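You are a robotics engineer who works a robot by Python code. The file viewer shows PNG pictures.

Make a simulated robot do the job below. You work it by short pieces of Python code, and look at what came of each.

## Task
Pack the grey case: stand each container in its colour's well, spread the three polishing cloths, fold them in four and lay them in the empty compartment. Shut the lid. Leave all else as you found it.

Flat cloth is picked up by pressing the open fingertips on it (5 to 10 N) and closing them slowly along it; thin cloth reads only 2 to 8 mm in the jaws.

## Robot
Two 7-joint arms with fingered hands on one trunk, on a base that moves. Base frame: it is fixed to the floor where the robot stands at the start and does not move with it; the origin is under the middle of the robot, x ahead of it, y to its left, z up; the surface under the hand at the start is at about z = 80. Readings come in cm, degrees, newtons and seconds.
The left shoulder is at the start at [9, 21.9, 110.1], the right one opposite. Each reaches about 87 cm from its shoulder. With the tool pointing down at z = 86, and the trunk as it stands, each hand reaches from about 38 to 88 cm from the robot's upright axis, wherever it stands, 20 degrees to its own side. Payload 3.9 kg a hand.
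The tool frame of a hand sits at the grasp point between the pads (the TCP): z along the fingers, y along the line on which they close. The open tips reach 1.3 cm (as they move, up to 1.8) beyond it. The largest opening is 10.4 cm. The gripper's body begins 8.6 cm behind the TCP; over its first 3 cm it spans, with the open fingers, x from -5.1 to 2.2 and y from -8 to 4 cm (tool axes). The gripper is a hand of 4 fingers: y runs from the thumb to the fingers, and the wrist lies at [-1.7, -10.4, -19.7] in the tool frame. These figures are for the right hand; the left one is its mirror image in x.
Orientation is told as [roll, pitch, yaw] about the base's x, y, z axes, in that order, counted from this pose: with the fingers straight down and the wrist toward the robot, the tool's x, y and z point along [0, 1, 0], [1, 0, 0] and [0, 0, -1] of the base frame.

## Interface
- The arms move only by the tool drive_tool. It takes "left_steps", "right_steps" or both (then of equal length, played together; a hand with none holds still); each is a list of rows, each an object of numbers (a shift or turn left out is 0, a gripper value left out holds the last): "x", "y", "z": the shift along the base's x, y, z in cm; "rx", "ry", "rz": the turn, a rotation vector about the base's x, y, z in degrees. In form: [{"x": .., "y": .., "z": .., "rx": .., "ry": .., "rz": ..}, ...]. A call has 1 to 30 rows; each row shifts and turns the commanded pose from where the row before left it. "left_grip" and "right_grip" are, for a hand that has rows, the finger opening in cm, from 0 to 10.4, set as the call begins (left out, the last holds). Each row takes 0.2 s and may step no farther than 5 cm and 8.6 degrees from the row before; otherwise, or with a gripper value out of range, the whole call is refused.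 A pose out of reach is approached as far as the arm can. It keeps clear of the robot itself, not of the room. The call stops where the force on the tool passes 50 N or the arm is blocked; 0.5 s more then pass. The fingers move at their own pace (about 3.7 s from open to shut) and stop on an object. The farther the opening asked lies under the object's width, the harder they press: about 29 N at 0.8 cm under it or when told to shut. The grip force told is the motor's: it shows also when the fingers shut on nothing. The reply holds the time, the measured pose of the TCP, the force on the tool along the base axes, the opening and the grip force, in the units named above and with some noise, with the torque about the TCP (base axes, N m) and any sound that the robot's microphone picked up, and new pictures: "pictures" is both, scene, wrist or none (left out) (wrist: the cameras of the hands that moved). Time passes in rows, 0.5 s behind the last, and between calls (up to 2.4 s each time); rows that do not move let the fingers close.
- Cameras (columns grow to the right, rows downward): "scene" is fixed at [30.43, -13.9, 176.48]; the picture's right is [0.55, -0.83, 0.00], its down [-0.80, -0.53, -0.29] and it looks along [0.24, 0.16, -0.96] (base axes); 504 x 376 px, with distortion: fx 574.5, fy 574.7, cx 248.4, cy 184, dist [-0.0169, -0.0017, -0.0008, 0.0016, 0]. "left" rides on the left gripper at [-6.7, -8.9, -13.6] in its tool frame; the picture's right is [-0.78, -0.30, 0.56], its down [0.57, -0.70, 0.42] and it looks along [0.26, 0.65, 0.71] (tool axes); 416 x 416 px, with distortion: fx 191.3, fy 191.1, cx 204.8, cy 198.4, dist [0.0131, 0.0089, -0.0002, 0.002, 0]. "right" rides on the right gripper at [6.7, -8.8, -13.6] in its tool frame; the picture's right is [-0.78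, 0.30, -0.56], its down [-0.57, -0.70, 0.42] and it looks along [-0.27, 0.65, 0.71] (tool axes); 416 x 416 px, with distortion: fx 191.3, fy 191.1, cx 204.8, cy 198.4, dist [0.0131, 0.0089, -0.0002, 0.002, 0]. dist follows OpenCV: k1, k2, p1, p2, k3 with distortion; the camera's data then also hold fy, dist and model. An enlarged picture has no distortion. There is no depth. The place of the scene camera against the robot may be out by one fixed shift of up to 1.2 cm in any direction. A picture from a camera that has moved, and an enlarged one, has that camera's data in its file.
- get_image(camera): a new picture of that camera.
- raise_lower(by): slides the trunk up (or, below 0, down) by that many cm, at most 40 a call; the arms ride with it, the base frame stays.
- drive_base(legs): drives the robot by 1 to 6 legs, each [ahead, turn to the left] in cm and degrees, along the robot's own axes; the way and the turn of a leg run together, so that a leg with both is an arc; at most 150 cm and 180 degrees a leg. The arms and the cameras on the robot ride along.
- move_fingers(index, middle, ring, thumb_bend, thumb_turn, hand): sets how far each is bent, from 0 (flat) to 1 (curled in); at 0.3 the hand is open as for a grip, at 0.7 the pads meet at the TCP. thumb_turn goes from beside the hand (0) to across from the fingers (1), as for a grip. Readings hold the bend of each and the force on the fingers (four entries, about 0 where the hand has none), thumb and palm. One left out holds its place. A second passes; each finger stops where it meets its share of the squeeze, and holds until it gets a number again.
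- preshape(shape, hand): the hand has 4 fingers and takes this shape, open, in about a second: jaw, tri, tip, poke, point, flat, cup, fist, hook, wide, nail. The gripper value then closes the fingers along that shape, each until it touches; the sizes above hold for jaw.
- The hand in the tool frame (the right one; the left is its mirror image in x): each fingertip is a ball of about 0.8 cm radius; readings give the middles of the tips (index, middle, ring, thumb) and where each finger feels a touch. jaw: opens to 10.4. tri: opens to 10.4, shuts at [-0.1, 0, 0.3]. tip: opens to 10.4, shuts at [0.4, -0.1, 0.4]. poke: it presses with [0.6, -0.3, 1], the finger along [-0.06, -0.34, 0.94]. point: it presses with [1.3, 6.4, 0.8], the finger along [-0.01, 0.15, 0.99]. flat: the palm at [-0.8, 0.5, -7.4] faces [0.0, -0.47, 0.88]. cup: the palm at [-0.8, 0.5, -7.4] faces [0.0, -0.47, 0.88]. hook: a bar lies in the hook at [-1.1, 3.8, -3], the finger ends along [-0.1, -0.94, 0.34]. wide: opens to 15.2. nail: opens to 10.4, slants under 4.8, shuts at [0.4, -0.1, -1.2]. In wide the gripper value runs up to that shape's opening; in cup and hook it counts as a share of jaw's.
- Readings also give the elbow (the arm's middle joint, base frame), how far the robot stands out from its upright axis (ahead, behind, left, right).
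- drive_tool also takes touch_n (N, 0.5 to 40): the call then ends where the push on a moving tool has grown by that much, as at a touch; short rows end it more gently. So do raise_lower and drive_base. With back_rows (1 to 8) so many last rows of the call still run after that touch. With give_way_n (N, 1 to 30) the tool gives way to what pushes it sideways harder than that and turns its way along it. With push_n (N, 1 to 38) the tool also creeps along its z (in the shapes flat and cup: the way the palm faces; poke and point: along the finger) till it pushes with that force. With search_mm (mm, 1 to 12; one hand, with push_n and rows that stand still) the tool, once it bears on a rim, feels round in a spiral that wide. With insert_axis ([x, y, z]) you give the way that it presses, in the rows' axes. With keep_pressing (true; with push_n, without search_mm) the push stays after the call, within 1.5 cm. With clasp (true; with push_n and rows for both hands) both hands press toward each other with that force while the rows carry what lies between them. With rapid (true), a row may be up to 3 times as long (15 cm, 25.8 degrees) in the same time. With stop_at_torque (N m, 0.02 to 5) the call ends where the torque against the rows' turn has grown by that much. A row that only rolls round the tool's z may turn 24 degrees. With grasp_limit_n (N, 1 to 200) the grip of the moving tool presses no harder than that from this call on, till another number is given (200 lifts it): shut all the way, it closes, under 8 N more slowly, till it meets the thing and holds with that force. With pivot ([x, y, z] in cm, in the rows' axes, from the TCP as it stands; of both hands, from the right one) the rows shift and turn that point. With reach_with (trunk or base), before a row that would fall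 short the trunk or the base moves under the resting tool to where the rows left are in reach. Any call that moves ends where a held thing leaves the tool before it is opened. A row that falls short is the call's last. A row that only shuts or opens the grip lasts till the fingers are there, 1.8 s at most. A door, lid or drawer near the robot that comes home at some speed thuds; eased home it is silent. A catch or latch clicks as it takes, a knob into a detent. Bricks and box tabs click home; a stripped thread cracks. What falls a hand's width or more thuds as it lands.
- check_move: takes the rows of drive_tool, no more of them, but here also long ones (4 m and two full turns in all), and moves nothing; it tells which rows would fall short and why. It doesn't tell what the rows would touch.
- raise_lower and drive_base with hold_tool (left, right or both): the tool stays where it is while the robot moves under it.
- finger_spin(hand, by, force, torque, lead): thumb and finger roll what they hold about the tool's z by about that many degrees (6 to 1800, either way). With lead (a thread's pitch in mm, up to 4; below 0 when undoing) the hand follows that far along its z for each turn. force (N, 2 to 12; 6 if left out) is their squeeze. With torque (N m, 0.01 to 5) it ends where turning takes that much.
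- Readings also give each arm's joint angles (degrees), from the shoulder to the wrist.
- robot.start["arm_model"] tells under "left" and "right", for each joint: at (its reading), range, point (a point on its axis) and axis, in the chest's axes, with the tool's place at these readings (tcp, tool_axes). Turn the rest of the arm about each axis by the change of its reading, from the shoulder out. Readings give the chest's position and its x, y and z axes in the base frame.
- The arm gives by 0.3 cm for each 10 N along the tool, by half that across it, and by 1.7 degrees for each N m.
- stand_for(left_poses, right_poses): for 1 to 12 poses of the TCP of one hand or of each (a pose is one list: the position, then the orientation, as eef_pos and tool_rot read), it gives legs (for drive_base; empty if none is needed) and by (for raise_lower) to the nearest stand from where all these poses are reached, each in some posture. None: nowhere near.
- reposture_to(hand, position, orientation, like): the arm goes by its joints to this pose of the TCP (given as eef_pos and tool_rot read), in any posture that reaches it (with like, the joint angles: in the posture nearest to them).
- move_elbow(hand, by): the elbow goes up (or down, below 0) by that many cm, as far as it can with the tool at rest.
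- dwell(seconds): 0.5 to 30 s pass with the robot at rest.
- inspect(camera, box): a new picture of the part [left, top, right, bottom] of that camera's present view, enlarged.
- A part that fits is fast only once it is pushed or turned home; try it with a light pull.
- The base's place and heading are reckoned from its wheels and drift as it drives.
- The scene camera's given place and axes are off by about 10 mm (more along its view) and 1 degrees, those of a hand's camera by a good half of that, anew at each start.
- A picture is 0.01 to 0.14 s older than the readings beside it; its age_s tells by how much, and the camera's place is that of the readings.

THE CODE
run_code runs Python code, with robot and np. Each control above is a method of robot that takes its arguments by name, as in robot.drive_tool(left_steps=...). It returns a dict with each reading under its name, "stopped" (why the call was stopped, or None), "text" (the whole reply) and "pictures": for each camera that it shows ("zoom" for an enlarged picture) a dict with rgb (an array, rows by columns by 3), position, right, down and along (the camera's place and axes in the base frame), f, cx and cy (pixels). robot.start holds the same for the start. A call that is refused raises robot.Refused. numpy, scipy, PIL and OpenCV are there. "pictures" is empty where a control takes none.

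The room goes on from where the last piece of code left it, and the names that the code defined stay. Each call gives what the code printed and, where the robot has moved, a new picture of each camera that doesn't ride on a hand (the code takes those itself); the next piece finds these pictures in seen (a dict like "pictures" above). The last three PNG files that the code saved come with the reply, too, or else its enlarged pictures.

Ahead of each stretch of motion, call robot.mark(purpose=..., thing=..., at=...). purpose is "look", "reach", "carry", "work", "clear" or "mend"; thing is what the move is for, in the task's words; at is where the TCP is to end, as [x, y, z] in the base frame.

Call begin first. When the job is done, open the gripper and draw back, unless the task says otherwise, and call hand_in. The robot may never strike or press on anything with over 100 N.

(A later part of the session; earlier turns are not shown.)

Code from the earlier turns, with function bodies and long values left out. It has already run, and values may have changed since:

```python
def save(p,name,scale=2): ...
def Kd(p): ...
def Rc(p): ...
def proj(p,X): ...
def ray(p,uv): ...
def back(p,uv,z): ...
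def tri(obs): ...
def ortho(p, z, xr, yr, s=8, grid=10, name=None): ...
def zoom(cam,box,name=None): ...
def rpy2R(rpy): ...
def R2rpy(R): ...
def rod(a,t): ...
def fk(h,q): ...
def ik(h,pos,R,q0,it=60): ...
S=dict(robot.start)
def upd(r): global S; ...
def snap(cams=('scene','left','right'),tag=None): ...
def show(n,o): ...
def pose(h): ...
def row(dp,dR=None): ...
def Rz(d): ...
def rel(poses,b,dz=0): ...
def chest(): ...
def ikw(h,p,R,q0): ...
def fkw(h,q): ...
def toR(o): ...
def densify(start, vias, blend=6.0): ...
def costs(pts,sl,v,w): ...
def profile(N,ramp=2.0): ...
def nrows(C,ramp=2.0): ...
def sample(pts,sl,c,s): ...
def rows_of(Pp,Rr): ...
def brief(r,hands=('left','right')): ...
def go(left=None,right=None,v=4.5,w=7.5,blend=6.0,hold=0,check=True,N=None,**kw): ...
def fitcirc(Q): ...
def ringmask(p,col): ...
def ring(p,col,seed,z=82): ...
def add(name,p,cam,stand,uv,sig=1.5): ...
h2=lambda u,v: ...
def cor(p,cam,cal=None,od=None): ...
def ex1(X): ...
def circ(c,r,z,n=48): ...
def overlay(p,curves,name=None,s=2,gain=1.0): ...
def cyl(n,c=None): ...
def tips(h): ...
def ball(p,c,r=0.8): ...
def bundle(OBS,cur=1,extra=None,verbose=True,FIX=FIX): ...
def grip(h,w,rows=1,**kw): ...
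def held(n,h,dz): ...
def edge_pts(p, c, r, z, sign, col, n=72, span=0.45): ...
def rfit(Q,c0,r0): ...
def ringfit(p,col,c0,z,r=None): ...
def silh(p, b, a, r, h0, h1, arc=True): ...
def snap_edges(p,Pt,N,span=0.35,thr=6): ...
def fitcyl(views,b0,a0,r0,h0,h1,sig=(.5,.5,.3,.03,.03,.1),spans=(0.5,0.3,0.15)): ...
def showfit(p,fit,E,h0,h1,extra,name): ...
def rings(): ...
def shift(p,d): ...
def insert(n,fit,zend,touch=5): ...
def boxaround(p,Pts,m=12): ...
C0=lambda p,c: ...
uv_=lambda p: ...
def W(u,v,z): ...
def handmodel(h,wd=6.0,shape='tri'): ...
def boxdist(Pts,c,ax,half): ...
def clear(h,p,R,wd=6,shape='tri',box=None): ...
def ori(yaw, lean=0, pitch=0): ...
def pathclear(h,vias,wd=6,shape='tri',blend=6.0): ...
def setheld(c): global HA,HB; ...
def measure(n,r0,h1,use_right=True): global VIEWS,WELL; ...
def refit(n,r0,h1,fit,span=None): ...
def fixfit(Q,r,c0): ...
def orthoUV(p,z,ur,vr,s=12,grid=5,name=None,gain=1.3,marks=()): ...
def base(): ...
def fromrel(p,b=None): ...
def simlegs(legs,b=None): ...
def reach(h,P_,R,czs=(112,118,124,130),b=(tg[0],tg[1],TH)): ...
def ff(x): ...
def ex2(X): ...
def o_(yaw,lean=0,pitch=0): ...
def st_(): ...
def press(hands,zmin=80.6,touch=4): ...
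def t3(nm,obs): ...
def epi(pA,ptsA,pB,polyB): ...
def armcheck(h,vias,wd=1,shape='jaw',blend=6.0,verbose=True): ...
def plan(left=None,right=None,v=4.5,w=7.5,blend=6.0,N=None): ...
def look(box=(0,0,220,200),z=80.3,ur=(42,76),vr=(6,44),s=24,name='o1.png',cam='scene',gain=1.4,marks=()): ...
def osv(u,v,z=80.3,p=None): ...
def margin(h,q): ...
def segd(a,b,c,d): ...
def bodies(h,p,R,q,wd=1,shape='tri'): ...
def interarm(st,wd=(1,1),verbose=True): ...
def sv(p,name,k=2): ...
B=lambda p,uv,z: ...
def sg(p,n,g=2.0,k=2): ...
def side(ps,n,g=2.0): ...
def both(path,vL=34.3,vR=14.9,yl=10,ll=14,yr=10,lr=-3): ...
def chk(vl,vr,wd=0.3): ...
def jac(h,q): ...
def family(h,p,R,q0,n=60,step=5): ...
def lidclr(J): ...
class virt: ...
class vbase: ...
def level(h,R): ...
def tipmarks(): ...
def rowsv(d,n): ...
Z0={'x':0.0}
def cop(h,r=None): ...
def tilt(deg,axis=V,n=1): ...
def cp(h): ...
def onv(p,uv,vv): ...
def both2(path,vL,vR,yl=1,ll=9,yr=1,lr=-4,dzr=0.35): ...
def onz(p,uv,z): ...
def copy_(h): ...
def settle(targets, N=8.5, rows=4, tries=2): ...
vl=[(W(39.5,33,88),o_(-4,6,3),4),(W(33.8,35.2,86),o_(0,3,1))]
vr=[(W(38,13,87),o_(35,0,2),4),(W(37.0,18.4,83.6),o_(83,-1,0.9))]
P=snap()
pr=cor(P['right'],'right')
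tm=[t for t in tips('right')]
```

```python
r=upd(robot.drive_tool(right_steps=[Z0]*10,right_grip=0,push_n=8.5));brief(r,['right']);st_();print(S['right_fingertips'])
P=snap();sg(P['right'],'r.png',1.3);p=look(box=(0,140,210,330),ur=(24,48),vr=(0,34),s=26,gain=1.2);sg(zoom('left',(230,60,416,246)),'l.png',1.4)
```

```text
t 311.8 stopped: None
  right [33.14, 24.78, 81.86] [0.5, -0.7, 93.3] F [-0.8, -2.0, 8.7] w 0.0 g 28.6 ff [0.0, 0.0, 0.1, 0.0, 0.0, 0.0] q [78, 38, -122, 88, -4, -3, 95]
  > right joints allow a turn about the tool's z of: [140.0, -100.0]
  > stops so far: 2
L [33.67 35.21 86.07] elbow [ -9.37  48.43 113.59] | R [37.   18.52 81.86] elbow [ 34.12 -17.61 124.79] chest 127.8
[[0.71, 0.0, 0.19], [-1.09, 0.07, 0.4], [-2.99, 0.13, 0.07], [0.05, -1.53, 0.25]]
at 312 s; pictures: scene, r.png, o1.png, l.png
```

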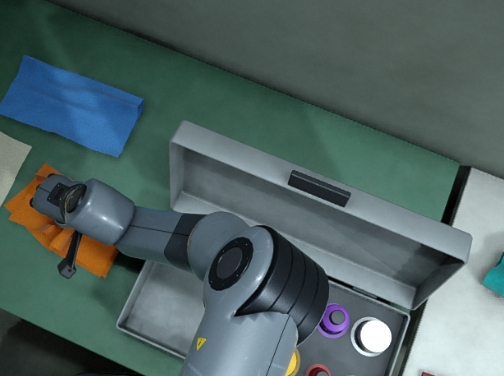

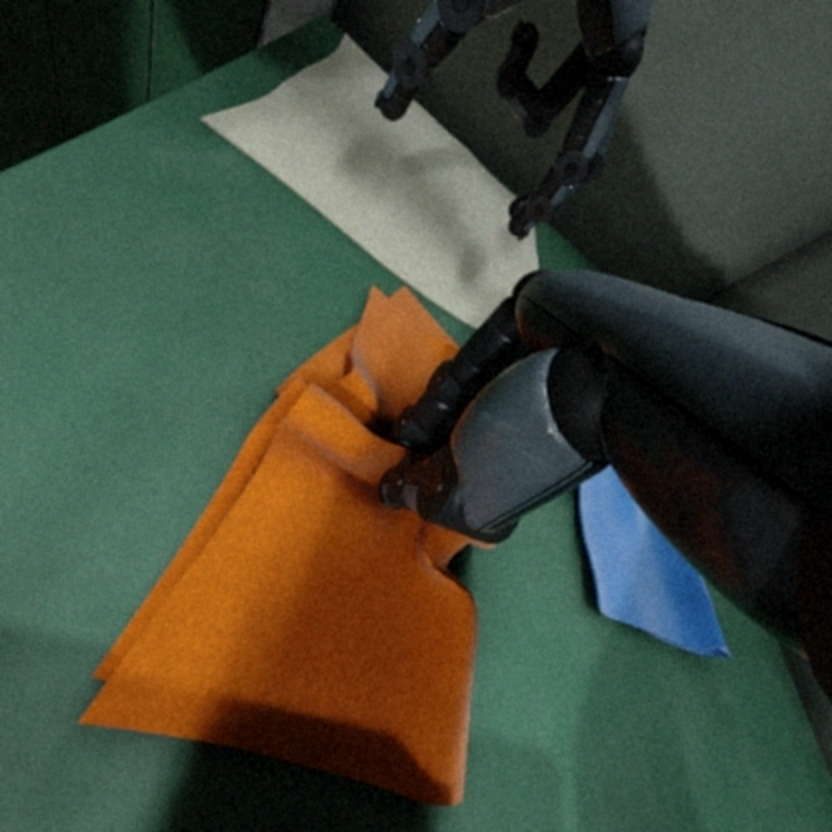

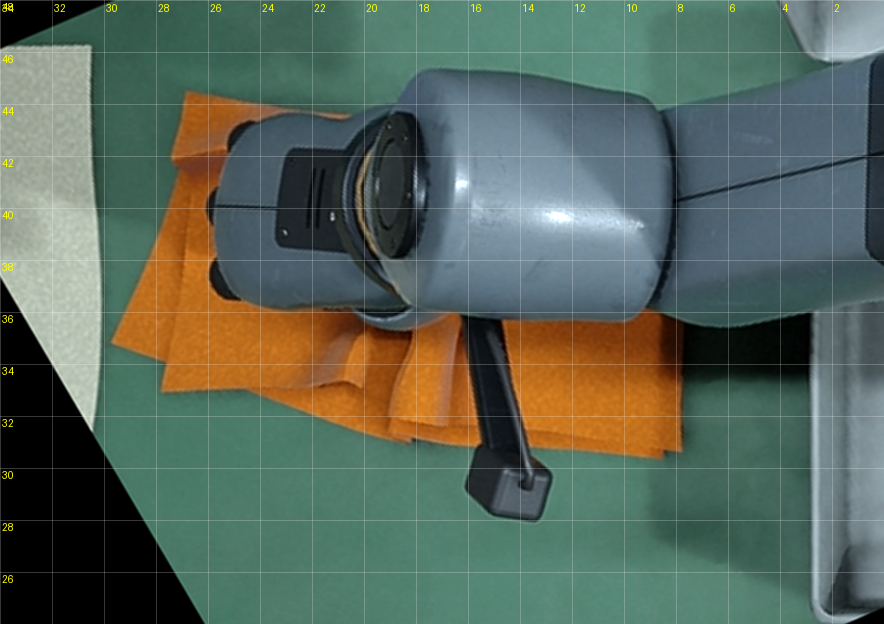

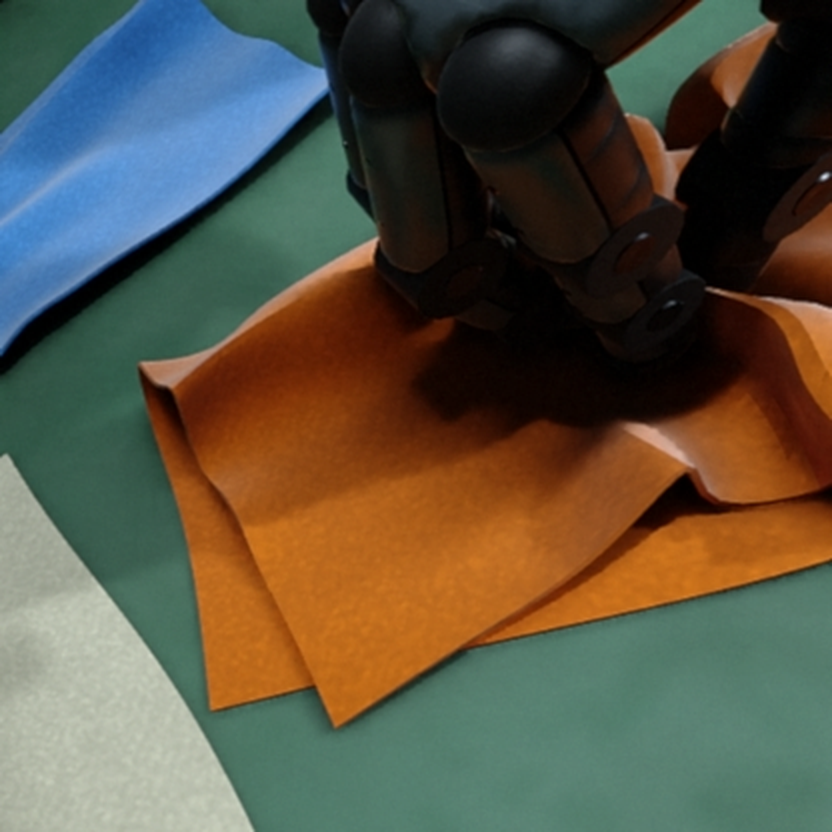

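```python
robot.mark(purpose='work',thing='orange polishing cloth',at=W(37.0,18.45,87).tolist())
r=go(right=[(W(37.0,18.45,87),o_(83,-0.5,0.5))],v=1.5);st_()
P=snap();sg(P['right'],'r.png',1.3);p=look(box=(0,140,210,330),ur=(24,48),vr=(0,34),s=26,gain=1.2);sg(zoom('left',(230,40,416,226)),'l.png',1.4)
```

```text
t 313.4 stopped: None
  right [33.22, 24.68, 86.67] [0.6, -0.6, 93.3] F [0.1, -0.5, -0.3] w 0.0 g 29.5 ff [0.0, 0.1, 0.0, 0.0, 0.1, 0.0] q [87, 42, -126, 96, -2, -3, 97]
  > right joints allow a turn about the tool's z of: [160.0, -240.0]
  > stops so far: 2
L [33.74 35.26 85.98] elbow [ -9.37  48.43 113.59] | R [37.07 18.41 86.67] elbow [ 34.48 -18.   129.51] chest 127.8
at 313 s; pictures: scene, r.png, o1.png, l.png
```

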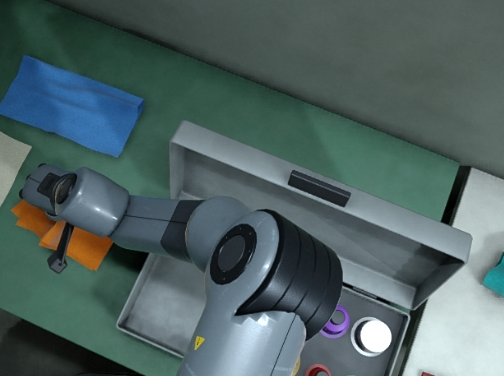

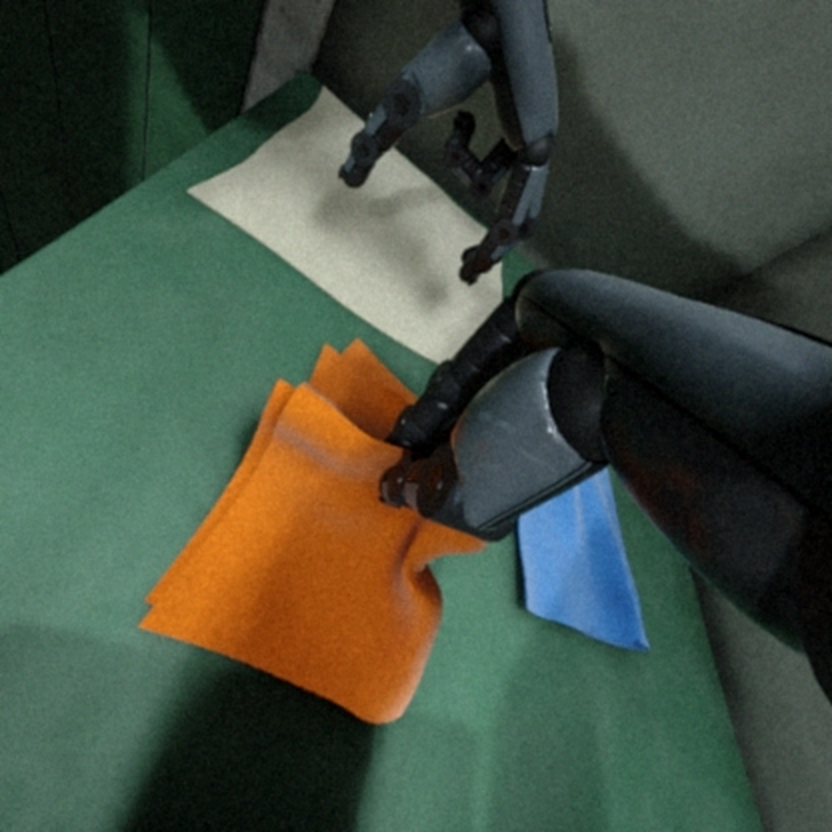

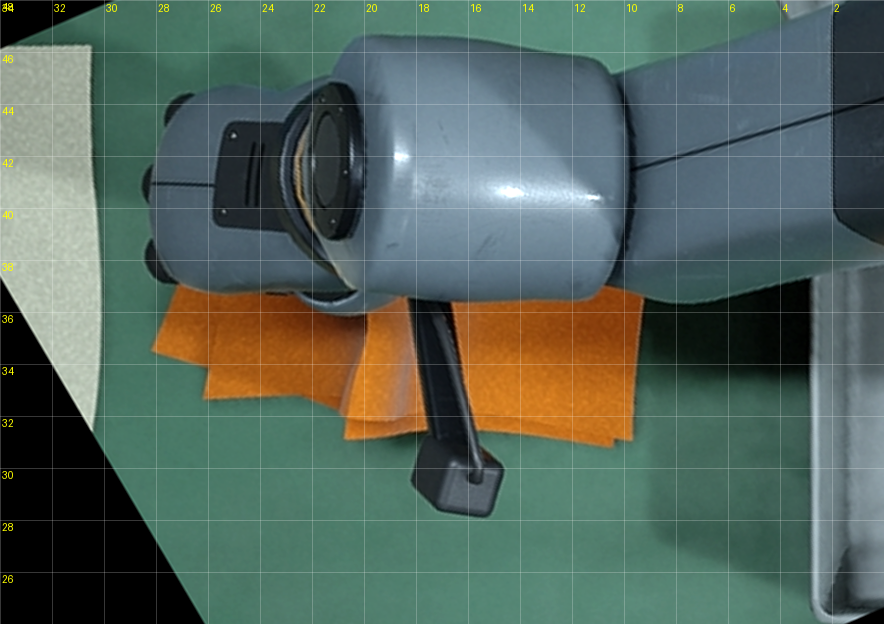

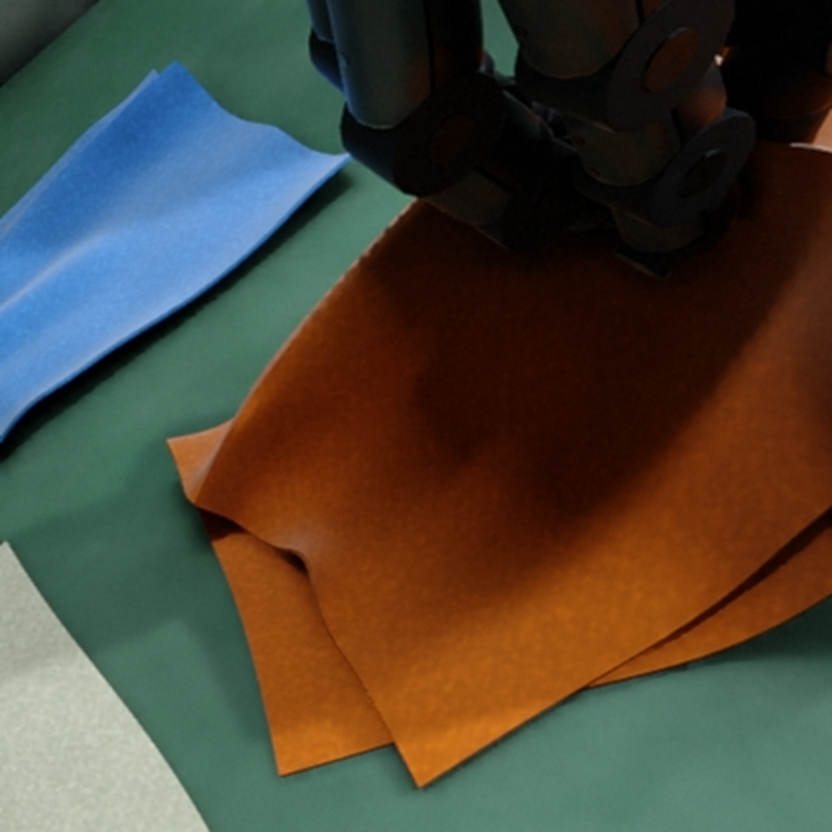

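```python
robot.mark(purpose='carry',thing='orange polishing cloth',at=W(35.5,11,95.5).tolist())
vr=[(W(36.8,18.2,94.5),o_(84,-0.5,0.5),3),(W(35.3,11,95.5),o_(90,0,0))]
chk(None,vr)
r=go(right=vr,v=2.2);st_()
P=snap();sg(P['right'],'r.png',1.3);sg(zoom('scene',(0,170,190,312)),'z1.png',1.2);sg(P['left'],'l.png',1.3)
```

```text
right {'lid_hand': (6.9, [37.0, 18.0, 87.0]), 'table': (5.4, [37.0, 18.0, 87.0])} ikerr 0.02 q [103, 58, -134, 114, -5, 3, 95] elbow [ 32. -24. 138.]
rows 5 interarm 10.2
every row is in reach
t 315.7 stopped: None
  right [32.74, 17.05, 95.41] [0.2, 0.5, 99.9] F [0.4, -0.3, -0.3] w 0.0 g 28.7 ff [0.0, 0.0, 0.0, 0.0, 0.0, 0.0] q [104, 59, -136, 115, -4, 3, 93]
  > right joints allow a turn about the tool's z of: [140.0, -360.0]
  > stops so far: 2
L [33.74 35.28 85.96] elbow [ -9.37  48.43 113.59] | R [35.24 10.98 95.41] elbow [ 32.27 -24.51 138.7 ] chest 127.8
at 317 s; pictures: scene, r.png, z1.png, l.png
```

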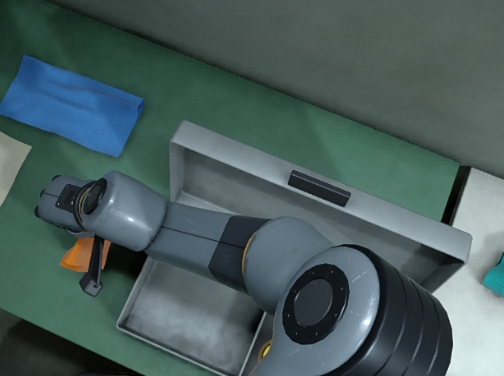

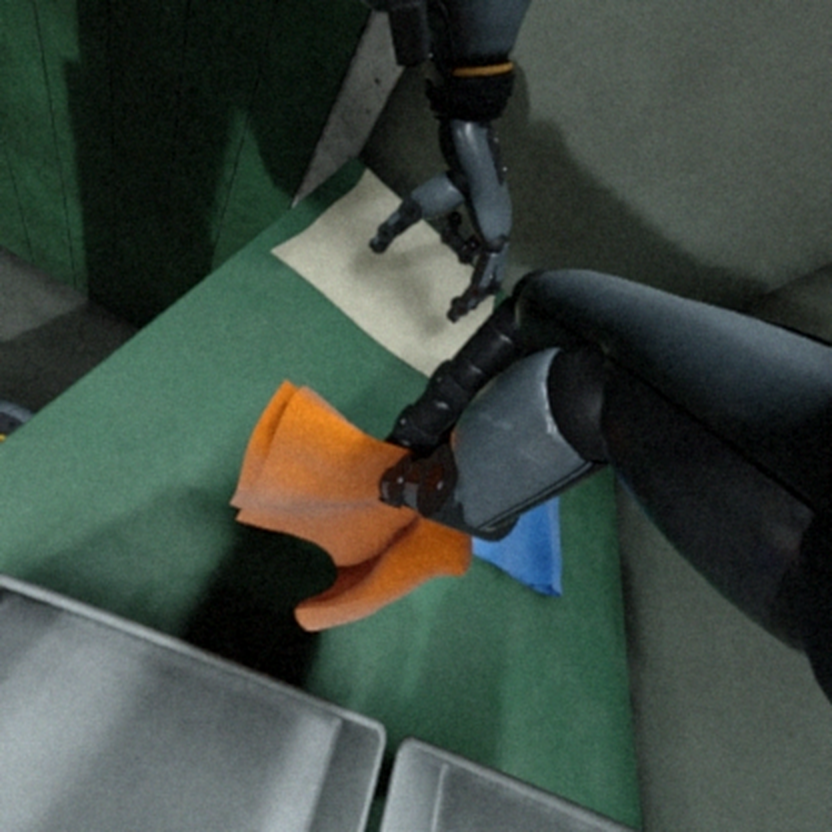

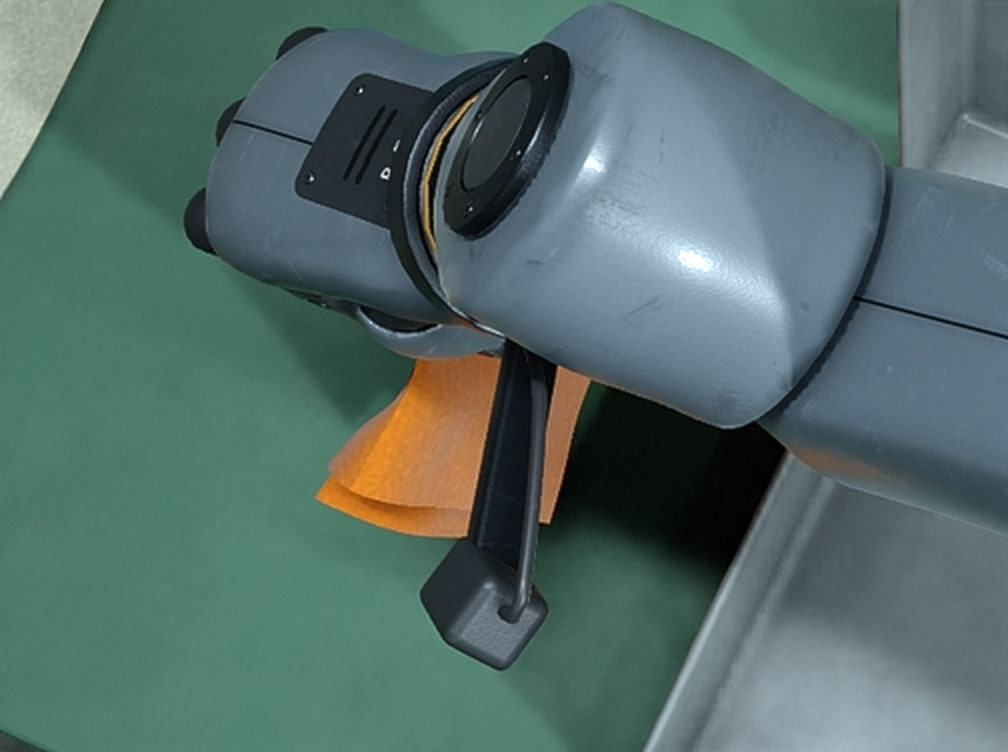

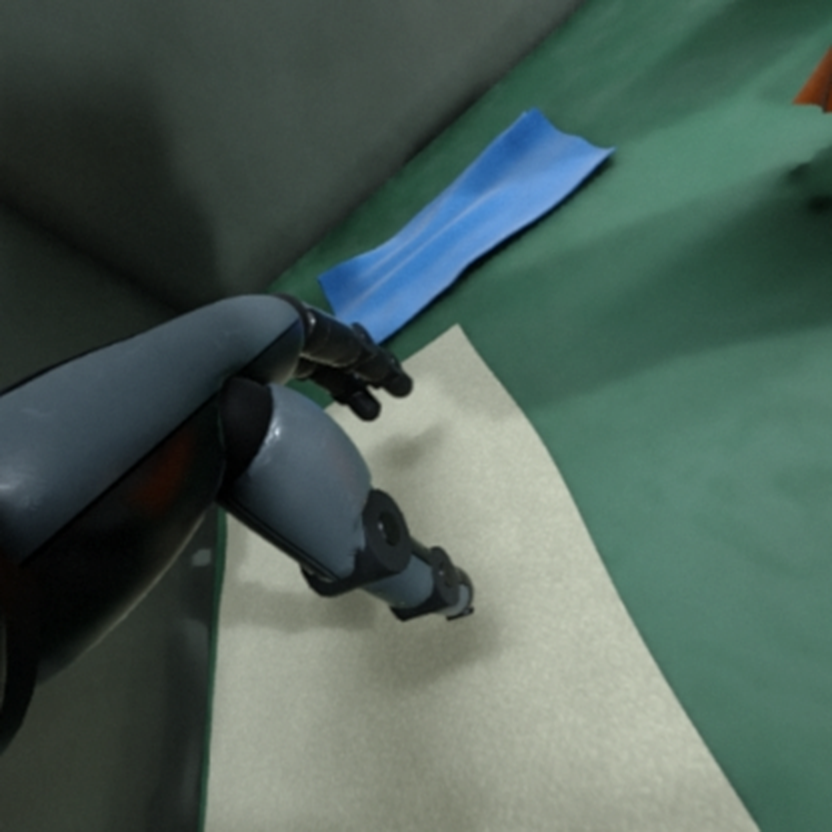

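```python
pr=cor(P['right'],'right');cc=cor(zoom('scene',(0,170,190,312)),'scene')
t3('apex open side',[(cc,h2(316,497)),(pr,h2(287,380))]);t3('right open corner',[(cc,h2(550,522)),(pr,h2(236,519))])
for nm,uv in (('tube corner',(305,625)),('tube top',(465,572)),('valley',(337,570))):
    print(nm,[onz(pr,h2(*uv),z) for z in (83,85,87,89,91,93)])
sg(zoom('right',(100,170,260,330)),'z1.png',1.5);sg(zoom('left',(330,0,416,86)),'z2.png',1.8)
```

```text
apex open side [29.22 10.38 95.72] [0.12 0.12]
right open corner [32.    9.82 76.87] [0.15 0.15]
tube corner [[38.3, 5.1, 83.0], [37.5, 4.9, 85.0], [36.8, 4.6, 87.0], [36.1, 4.4, 89.0], [35.4, 4.2, 91.0], [34.7, 3.9, 93.0]]
tube top [[49.0, 13.0, 83.0], [47.4, 12.2, 85.0], [45.8, 11.3, 87.0], [44.3, 10.5, 89.0], [42.7, 9.6, 91.0], [41.2, 8.7, 93.0]]
valley [[38.8, 8.6, 83.0], [38.0, 8.1, 85.0], [37.3, 7.6, 87.0], [36.5, 7.1, 89.0], [35.8, 6.6, 91.0], [35.0, 6.0, 93.0]]
at 317 s; pictures: z1.png, z2.png
```

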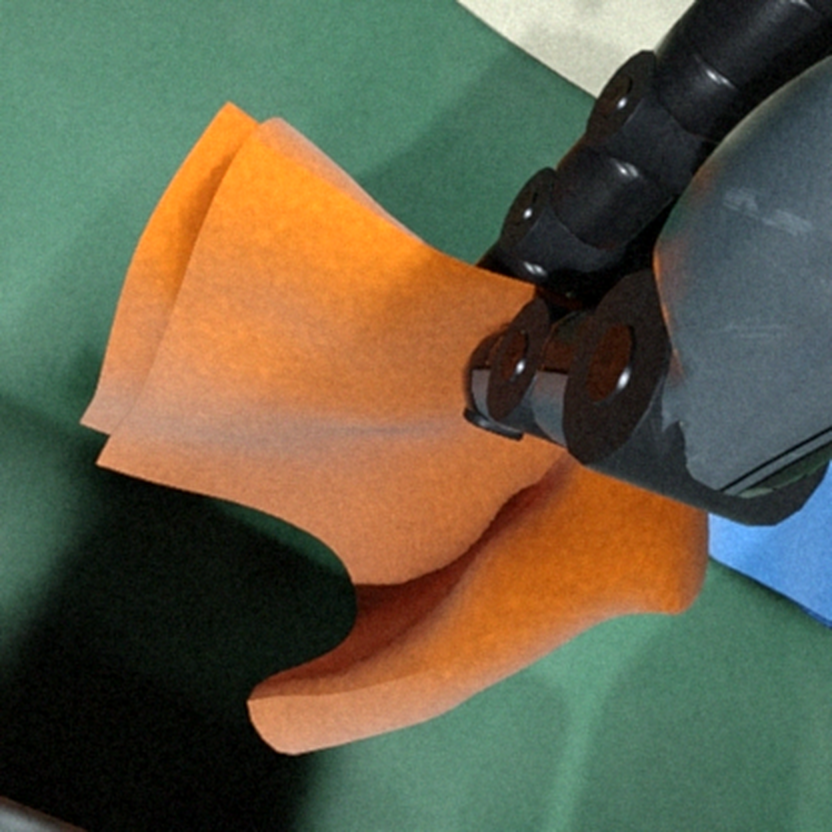

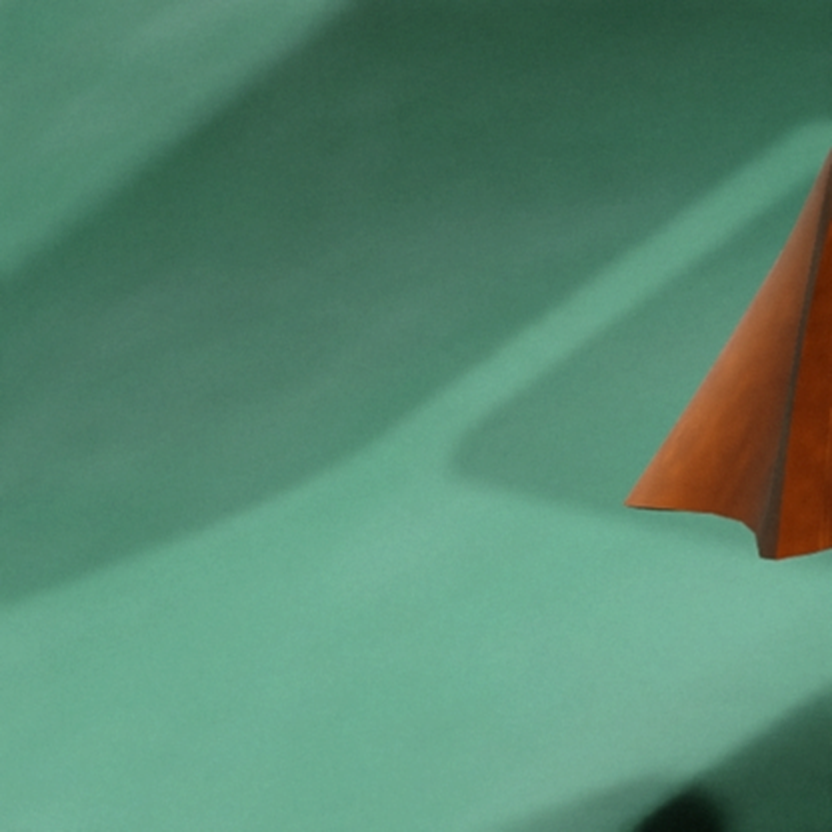

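```python
robot.mark(purpose='carry',thing='orange polishing cloth',at=W(35.8,-11.4,84).tolist())
vr=[(W(35.6,3.5,93.2),o_(90,0,0),3),(W(35.8,-4,91.3),o_(90,0,2),3),(W(35.8,-9.3,87),o_(90,0,3),2),(W(35.8,-11.4,84.1),o_(90,0,3))]
chk(None,vr)
r=go(right=vr,v=2.0);st_()
P=snap();sg(P['right'],'r.png',1.3);sg(zoom('scene',(105,195,295,376)),'z1.png',1.2)
```

```text
right {'lid_hand': (4.1, [36.0, -11.0, 84.0]), 'lid_arm': (6.4, [36.0, -11.0, 84.0]), 'case': (-2.9, [36.0, -11.0, 84.0]), 'table': (3.0, [36.0, -11.0, 84.0])} ikerr 0.03 q [60, 88, -117, 110, -2, 17, 51] elbow [ 24. -40. 130.]
rows 8 interarm 14.1
every row is in reach
t 320.1 stopped: None
  right [37.3, -4.86, 84.2] [-0.3, -3.4, 100.2] F [-0.2, -0.6, 0.2] w 0.0 g 29.3 ff [0.0, 0.0, 0.1, 0.0, 0.1, 0.0] q [58, 89, -115, 110, -2, 17, 50]
  > right joints allow a turn about the tool's z of: [20.0, -270.0]
  > stops so far: 2
L [33.74 35.25 85.98] elbow [ -9.37  48.43 113.59] | R [ 35.85 -11.39  84.2 ] elbow [ 23.46 -40.7  129.7 ] chest 127.8
at 320 s; pictures: scene, r.png, z1.png
```

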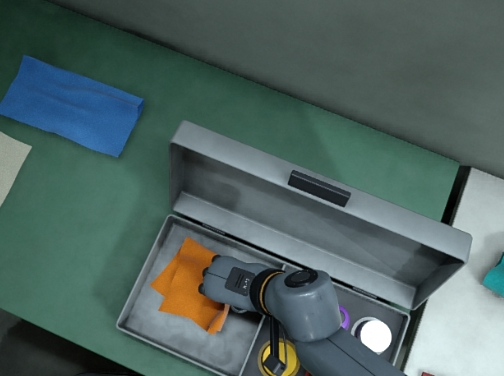

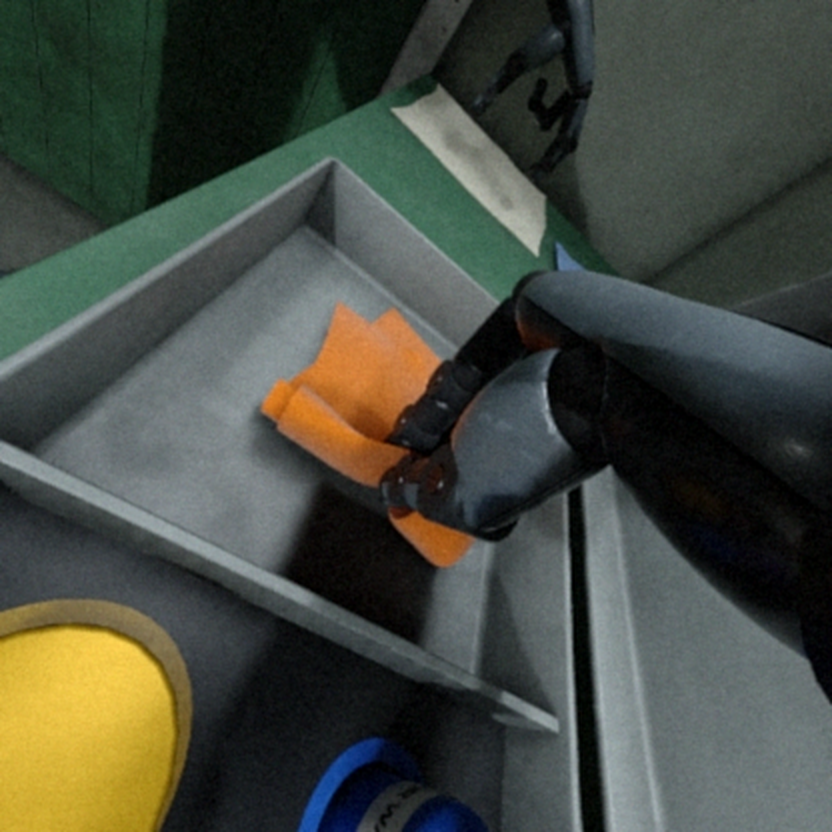

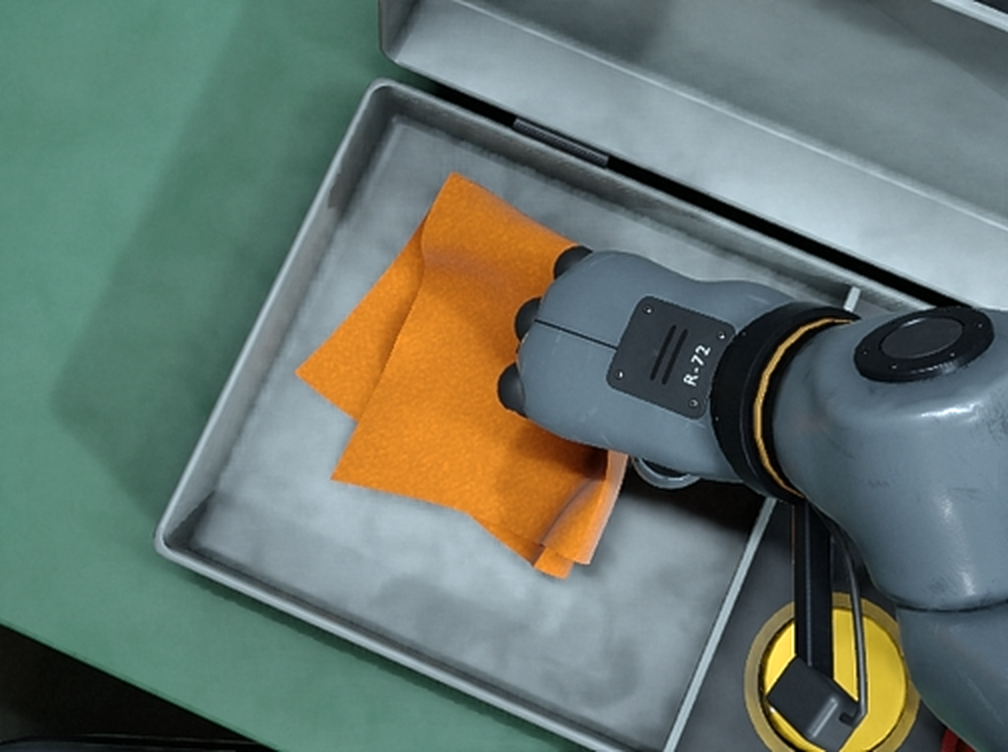

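```python
p=look(box=(105,195,295,376),z=81.0,ur=(23,46),vr=(-20,3),s=36,gain=1.2)
sg(zoom('right',(115,135,235,255)),'z1.png',1.3);sg(zoom('scene',(145,275,235,345)),'z2.png',1.3)
```

```text
at 320 s; pictures: o1.png, z1.png, z2.png
```

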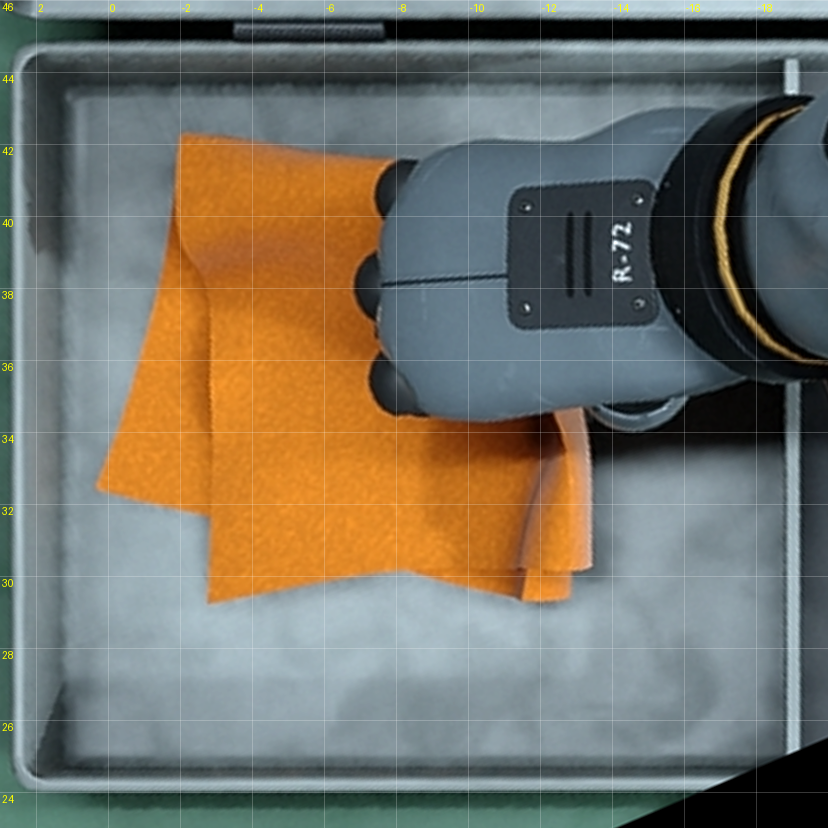

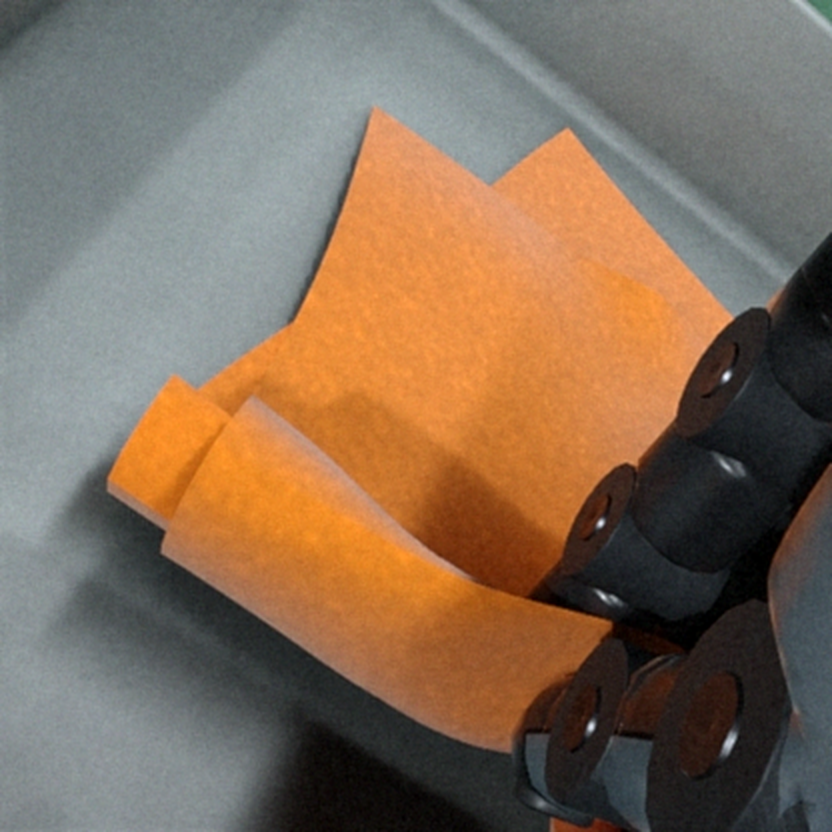

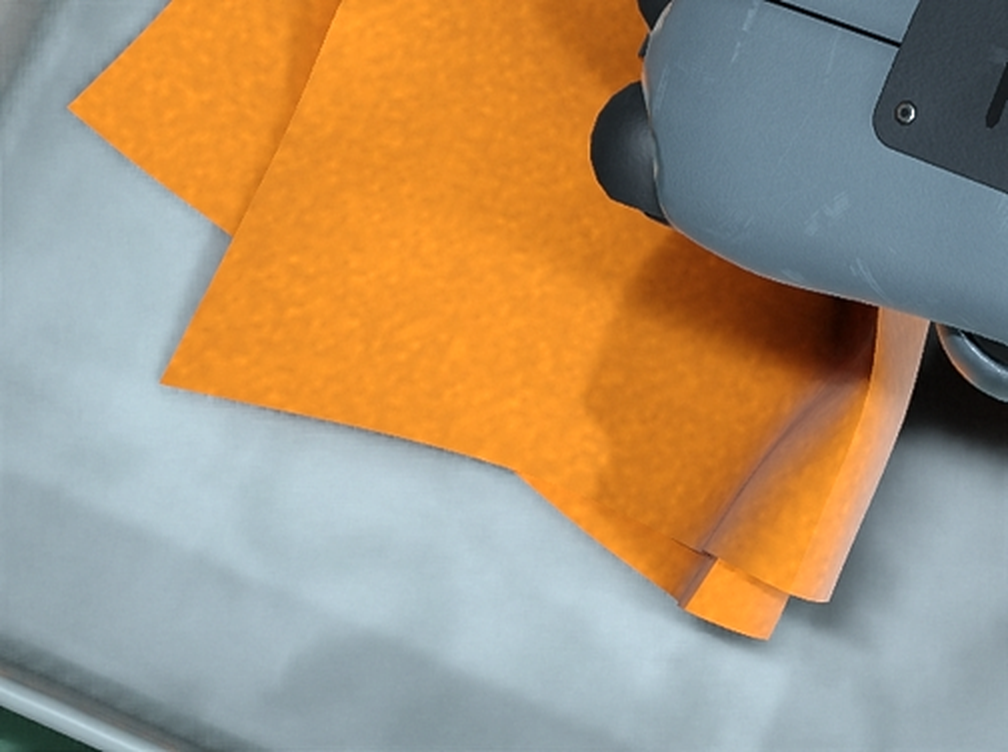

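```python
robot.mark(purpose='clear',thing='orange polishing cloth',at=W(35.8,-11.4,90).tolist())
r=upd(robot.drive_tool(right_steps=[Z0]*6+rowsv([0,0,1.0],2)+rowsv([0,0,5],4),right_grip=5.5));brief(r,['right']);st_()
p=look(box=(105,195,295,376),z=81.3,ur=(23,46),vr=(-20,3),s=36,gain=1.2)
sg(zoom('right',(90,150,270,330)),'z1.png',1.3)
```

```text
t 324.0 stopped: None
  right [37.13, -4.88, 90.17] [-0.3, -3.2, 100.2] F [0.1, -0.5, 0.2] w 5.43 g 0.0 ff [0.1, 0.0, 0.0, 0.0, 0.0, 0.1] q [72, 97, -123, 116, -14, 21, 64]
  > right joints allow a turn about the tool's z of: [20.0, -330.0]
  > stops so far: 2
L [33.73 35.24 85.98] elbow [ -9.37  48.43 113.59] | R [ 35.68 -11.38  90.17] elbow [ 21.46 -41.67 133.69] chest 127.8
at 324 s; pictures: scene, o1.png, z1.png
```

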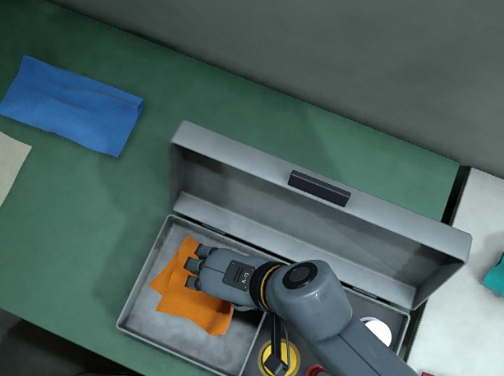

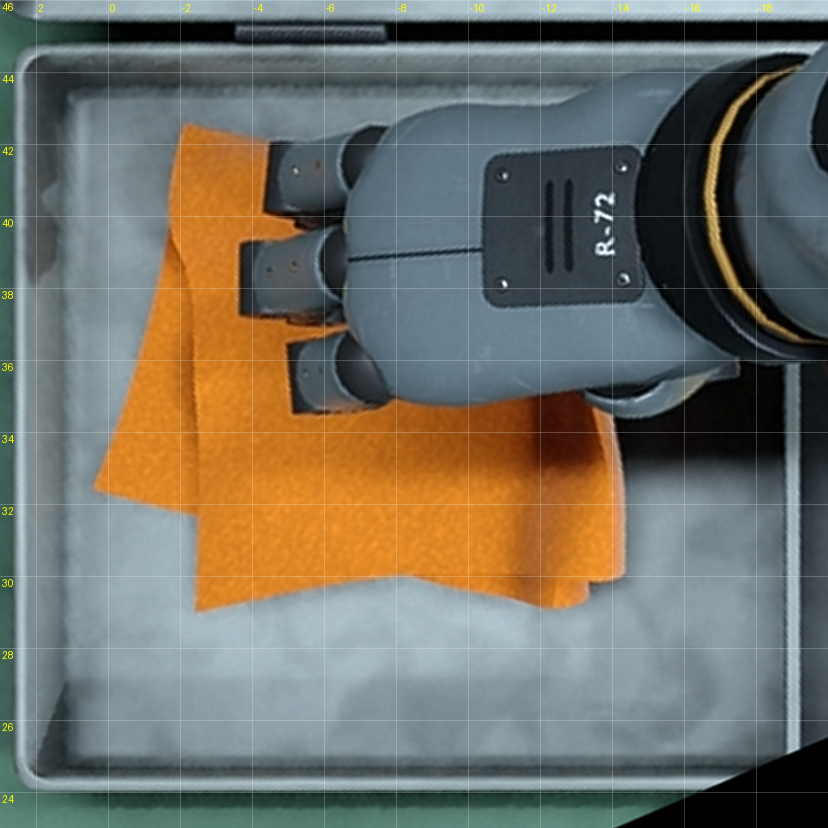

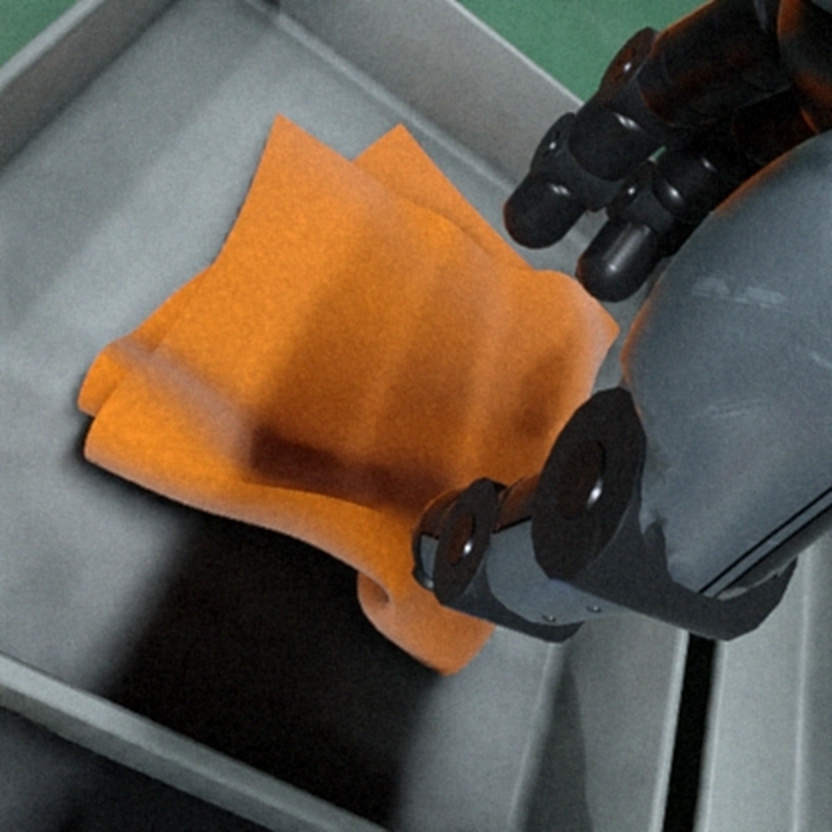

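```python
st_();print(S['time'],S['right_width'],S['left_width'])
a=zoom('right',(95,170,185,260));sg(a,'z1.png',1.3);b=zoom('right',(140,230,230,320));sg(b,'z2.png',1.8)
c=zoom('scene',(150,285,240,350));sg(c,'z3.png',1.2)
ca=cor(a,'right');cc=cor(c,'scene')
```

```text
L [33.73 35.24 85.98] elbow [ -9.37  48.43 113.59] | R [ 35.68 -11.38  90.17] elbow [ 21.46 -41.67 133.69] chest 127.8
324.0 5.43 8.47
at 324 s; pictures: z1.png, z2.png, z3.png
```

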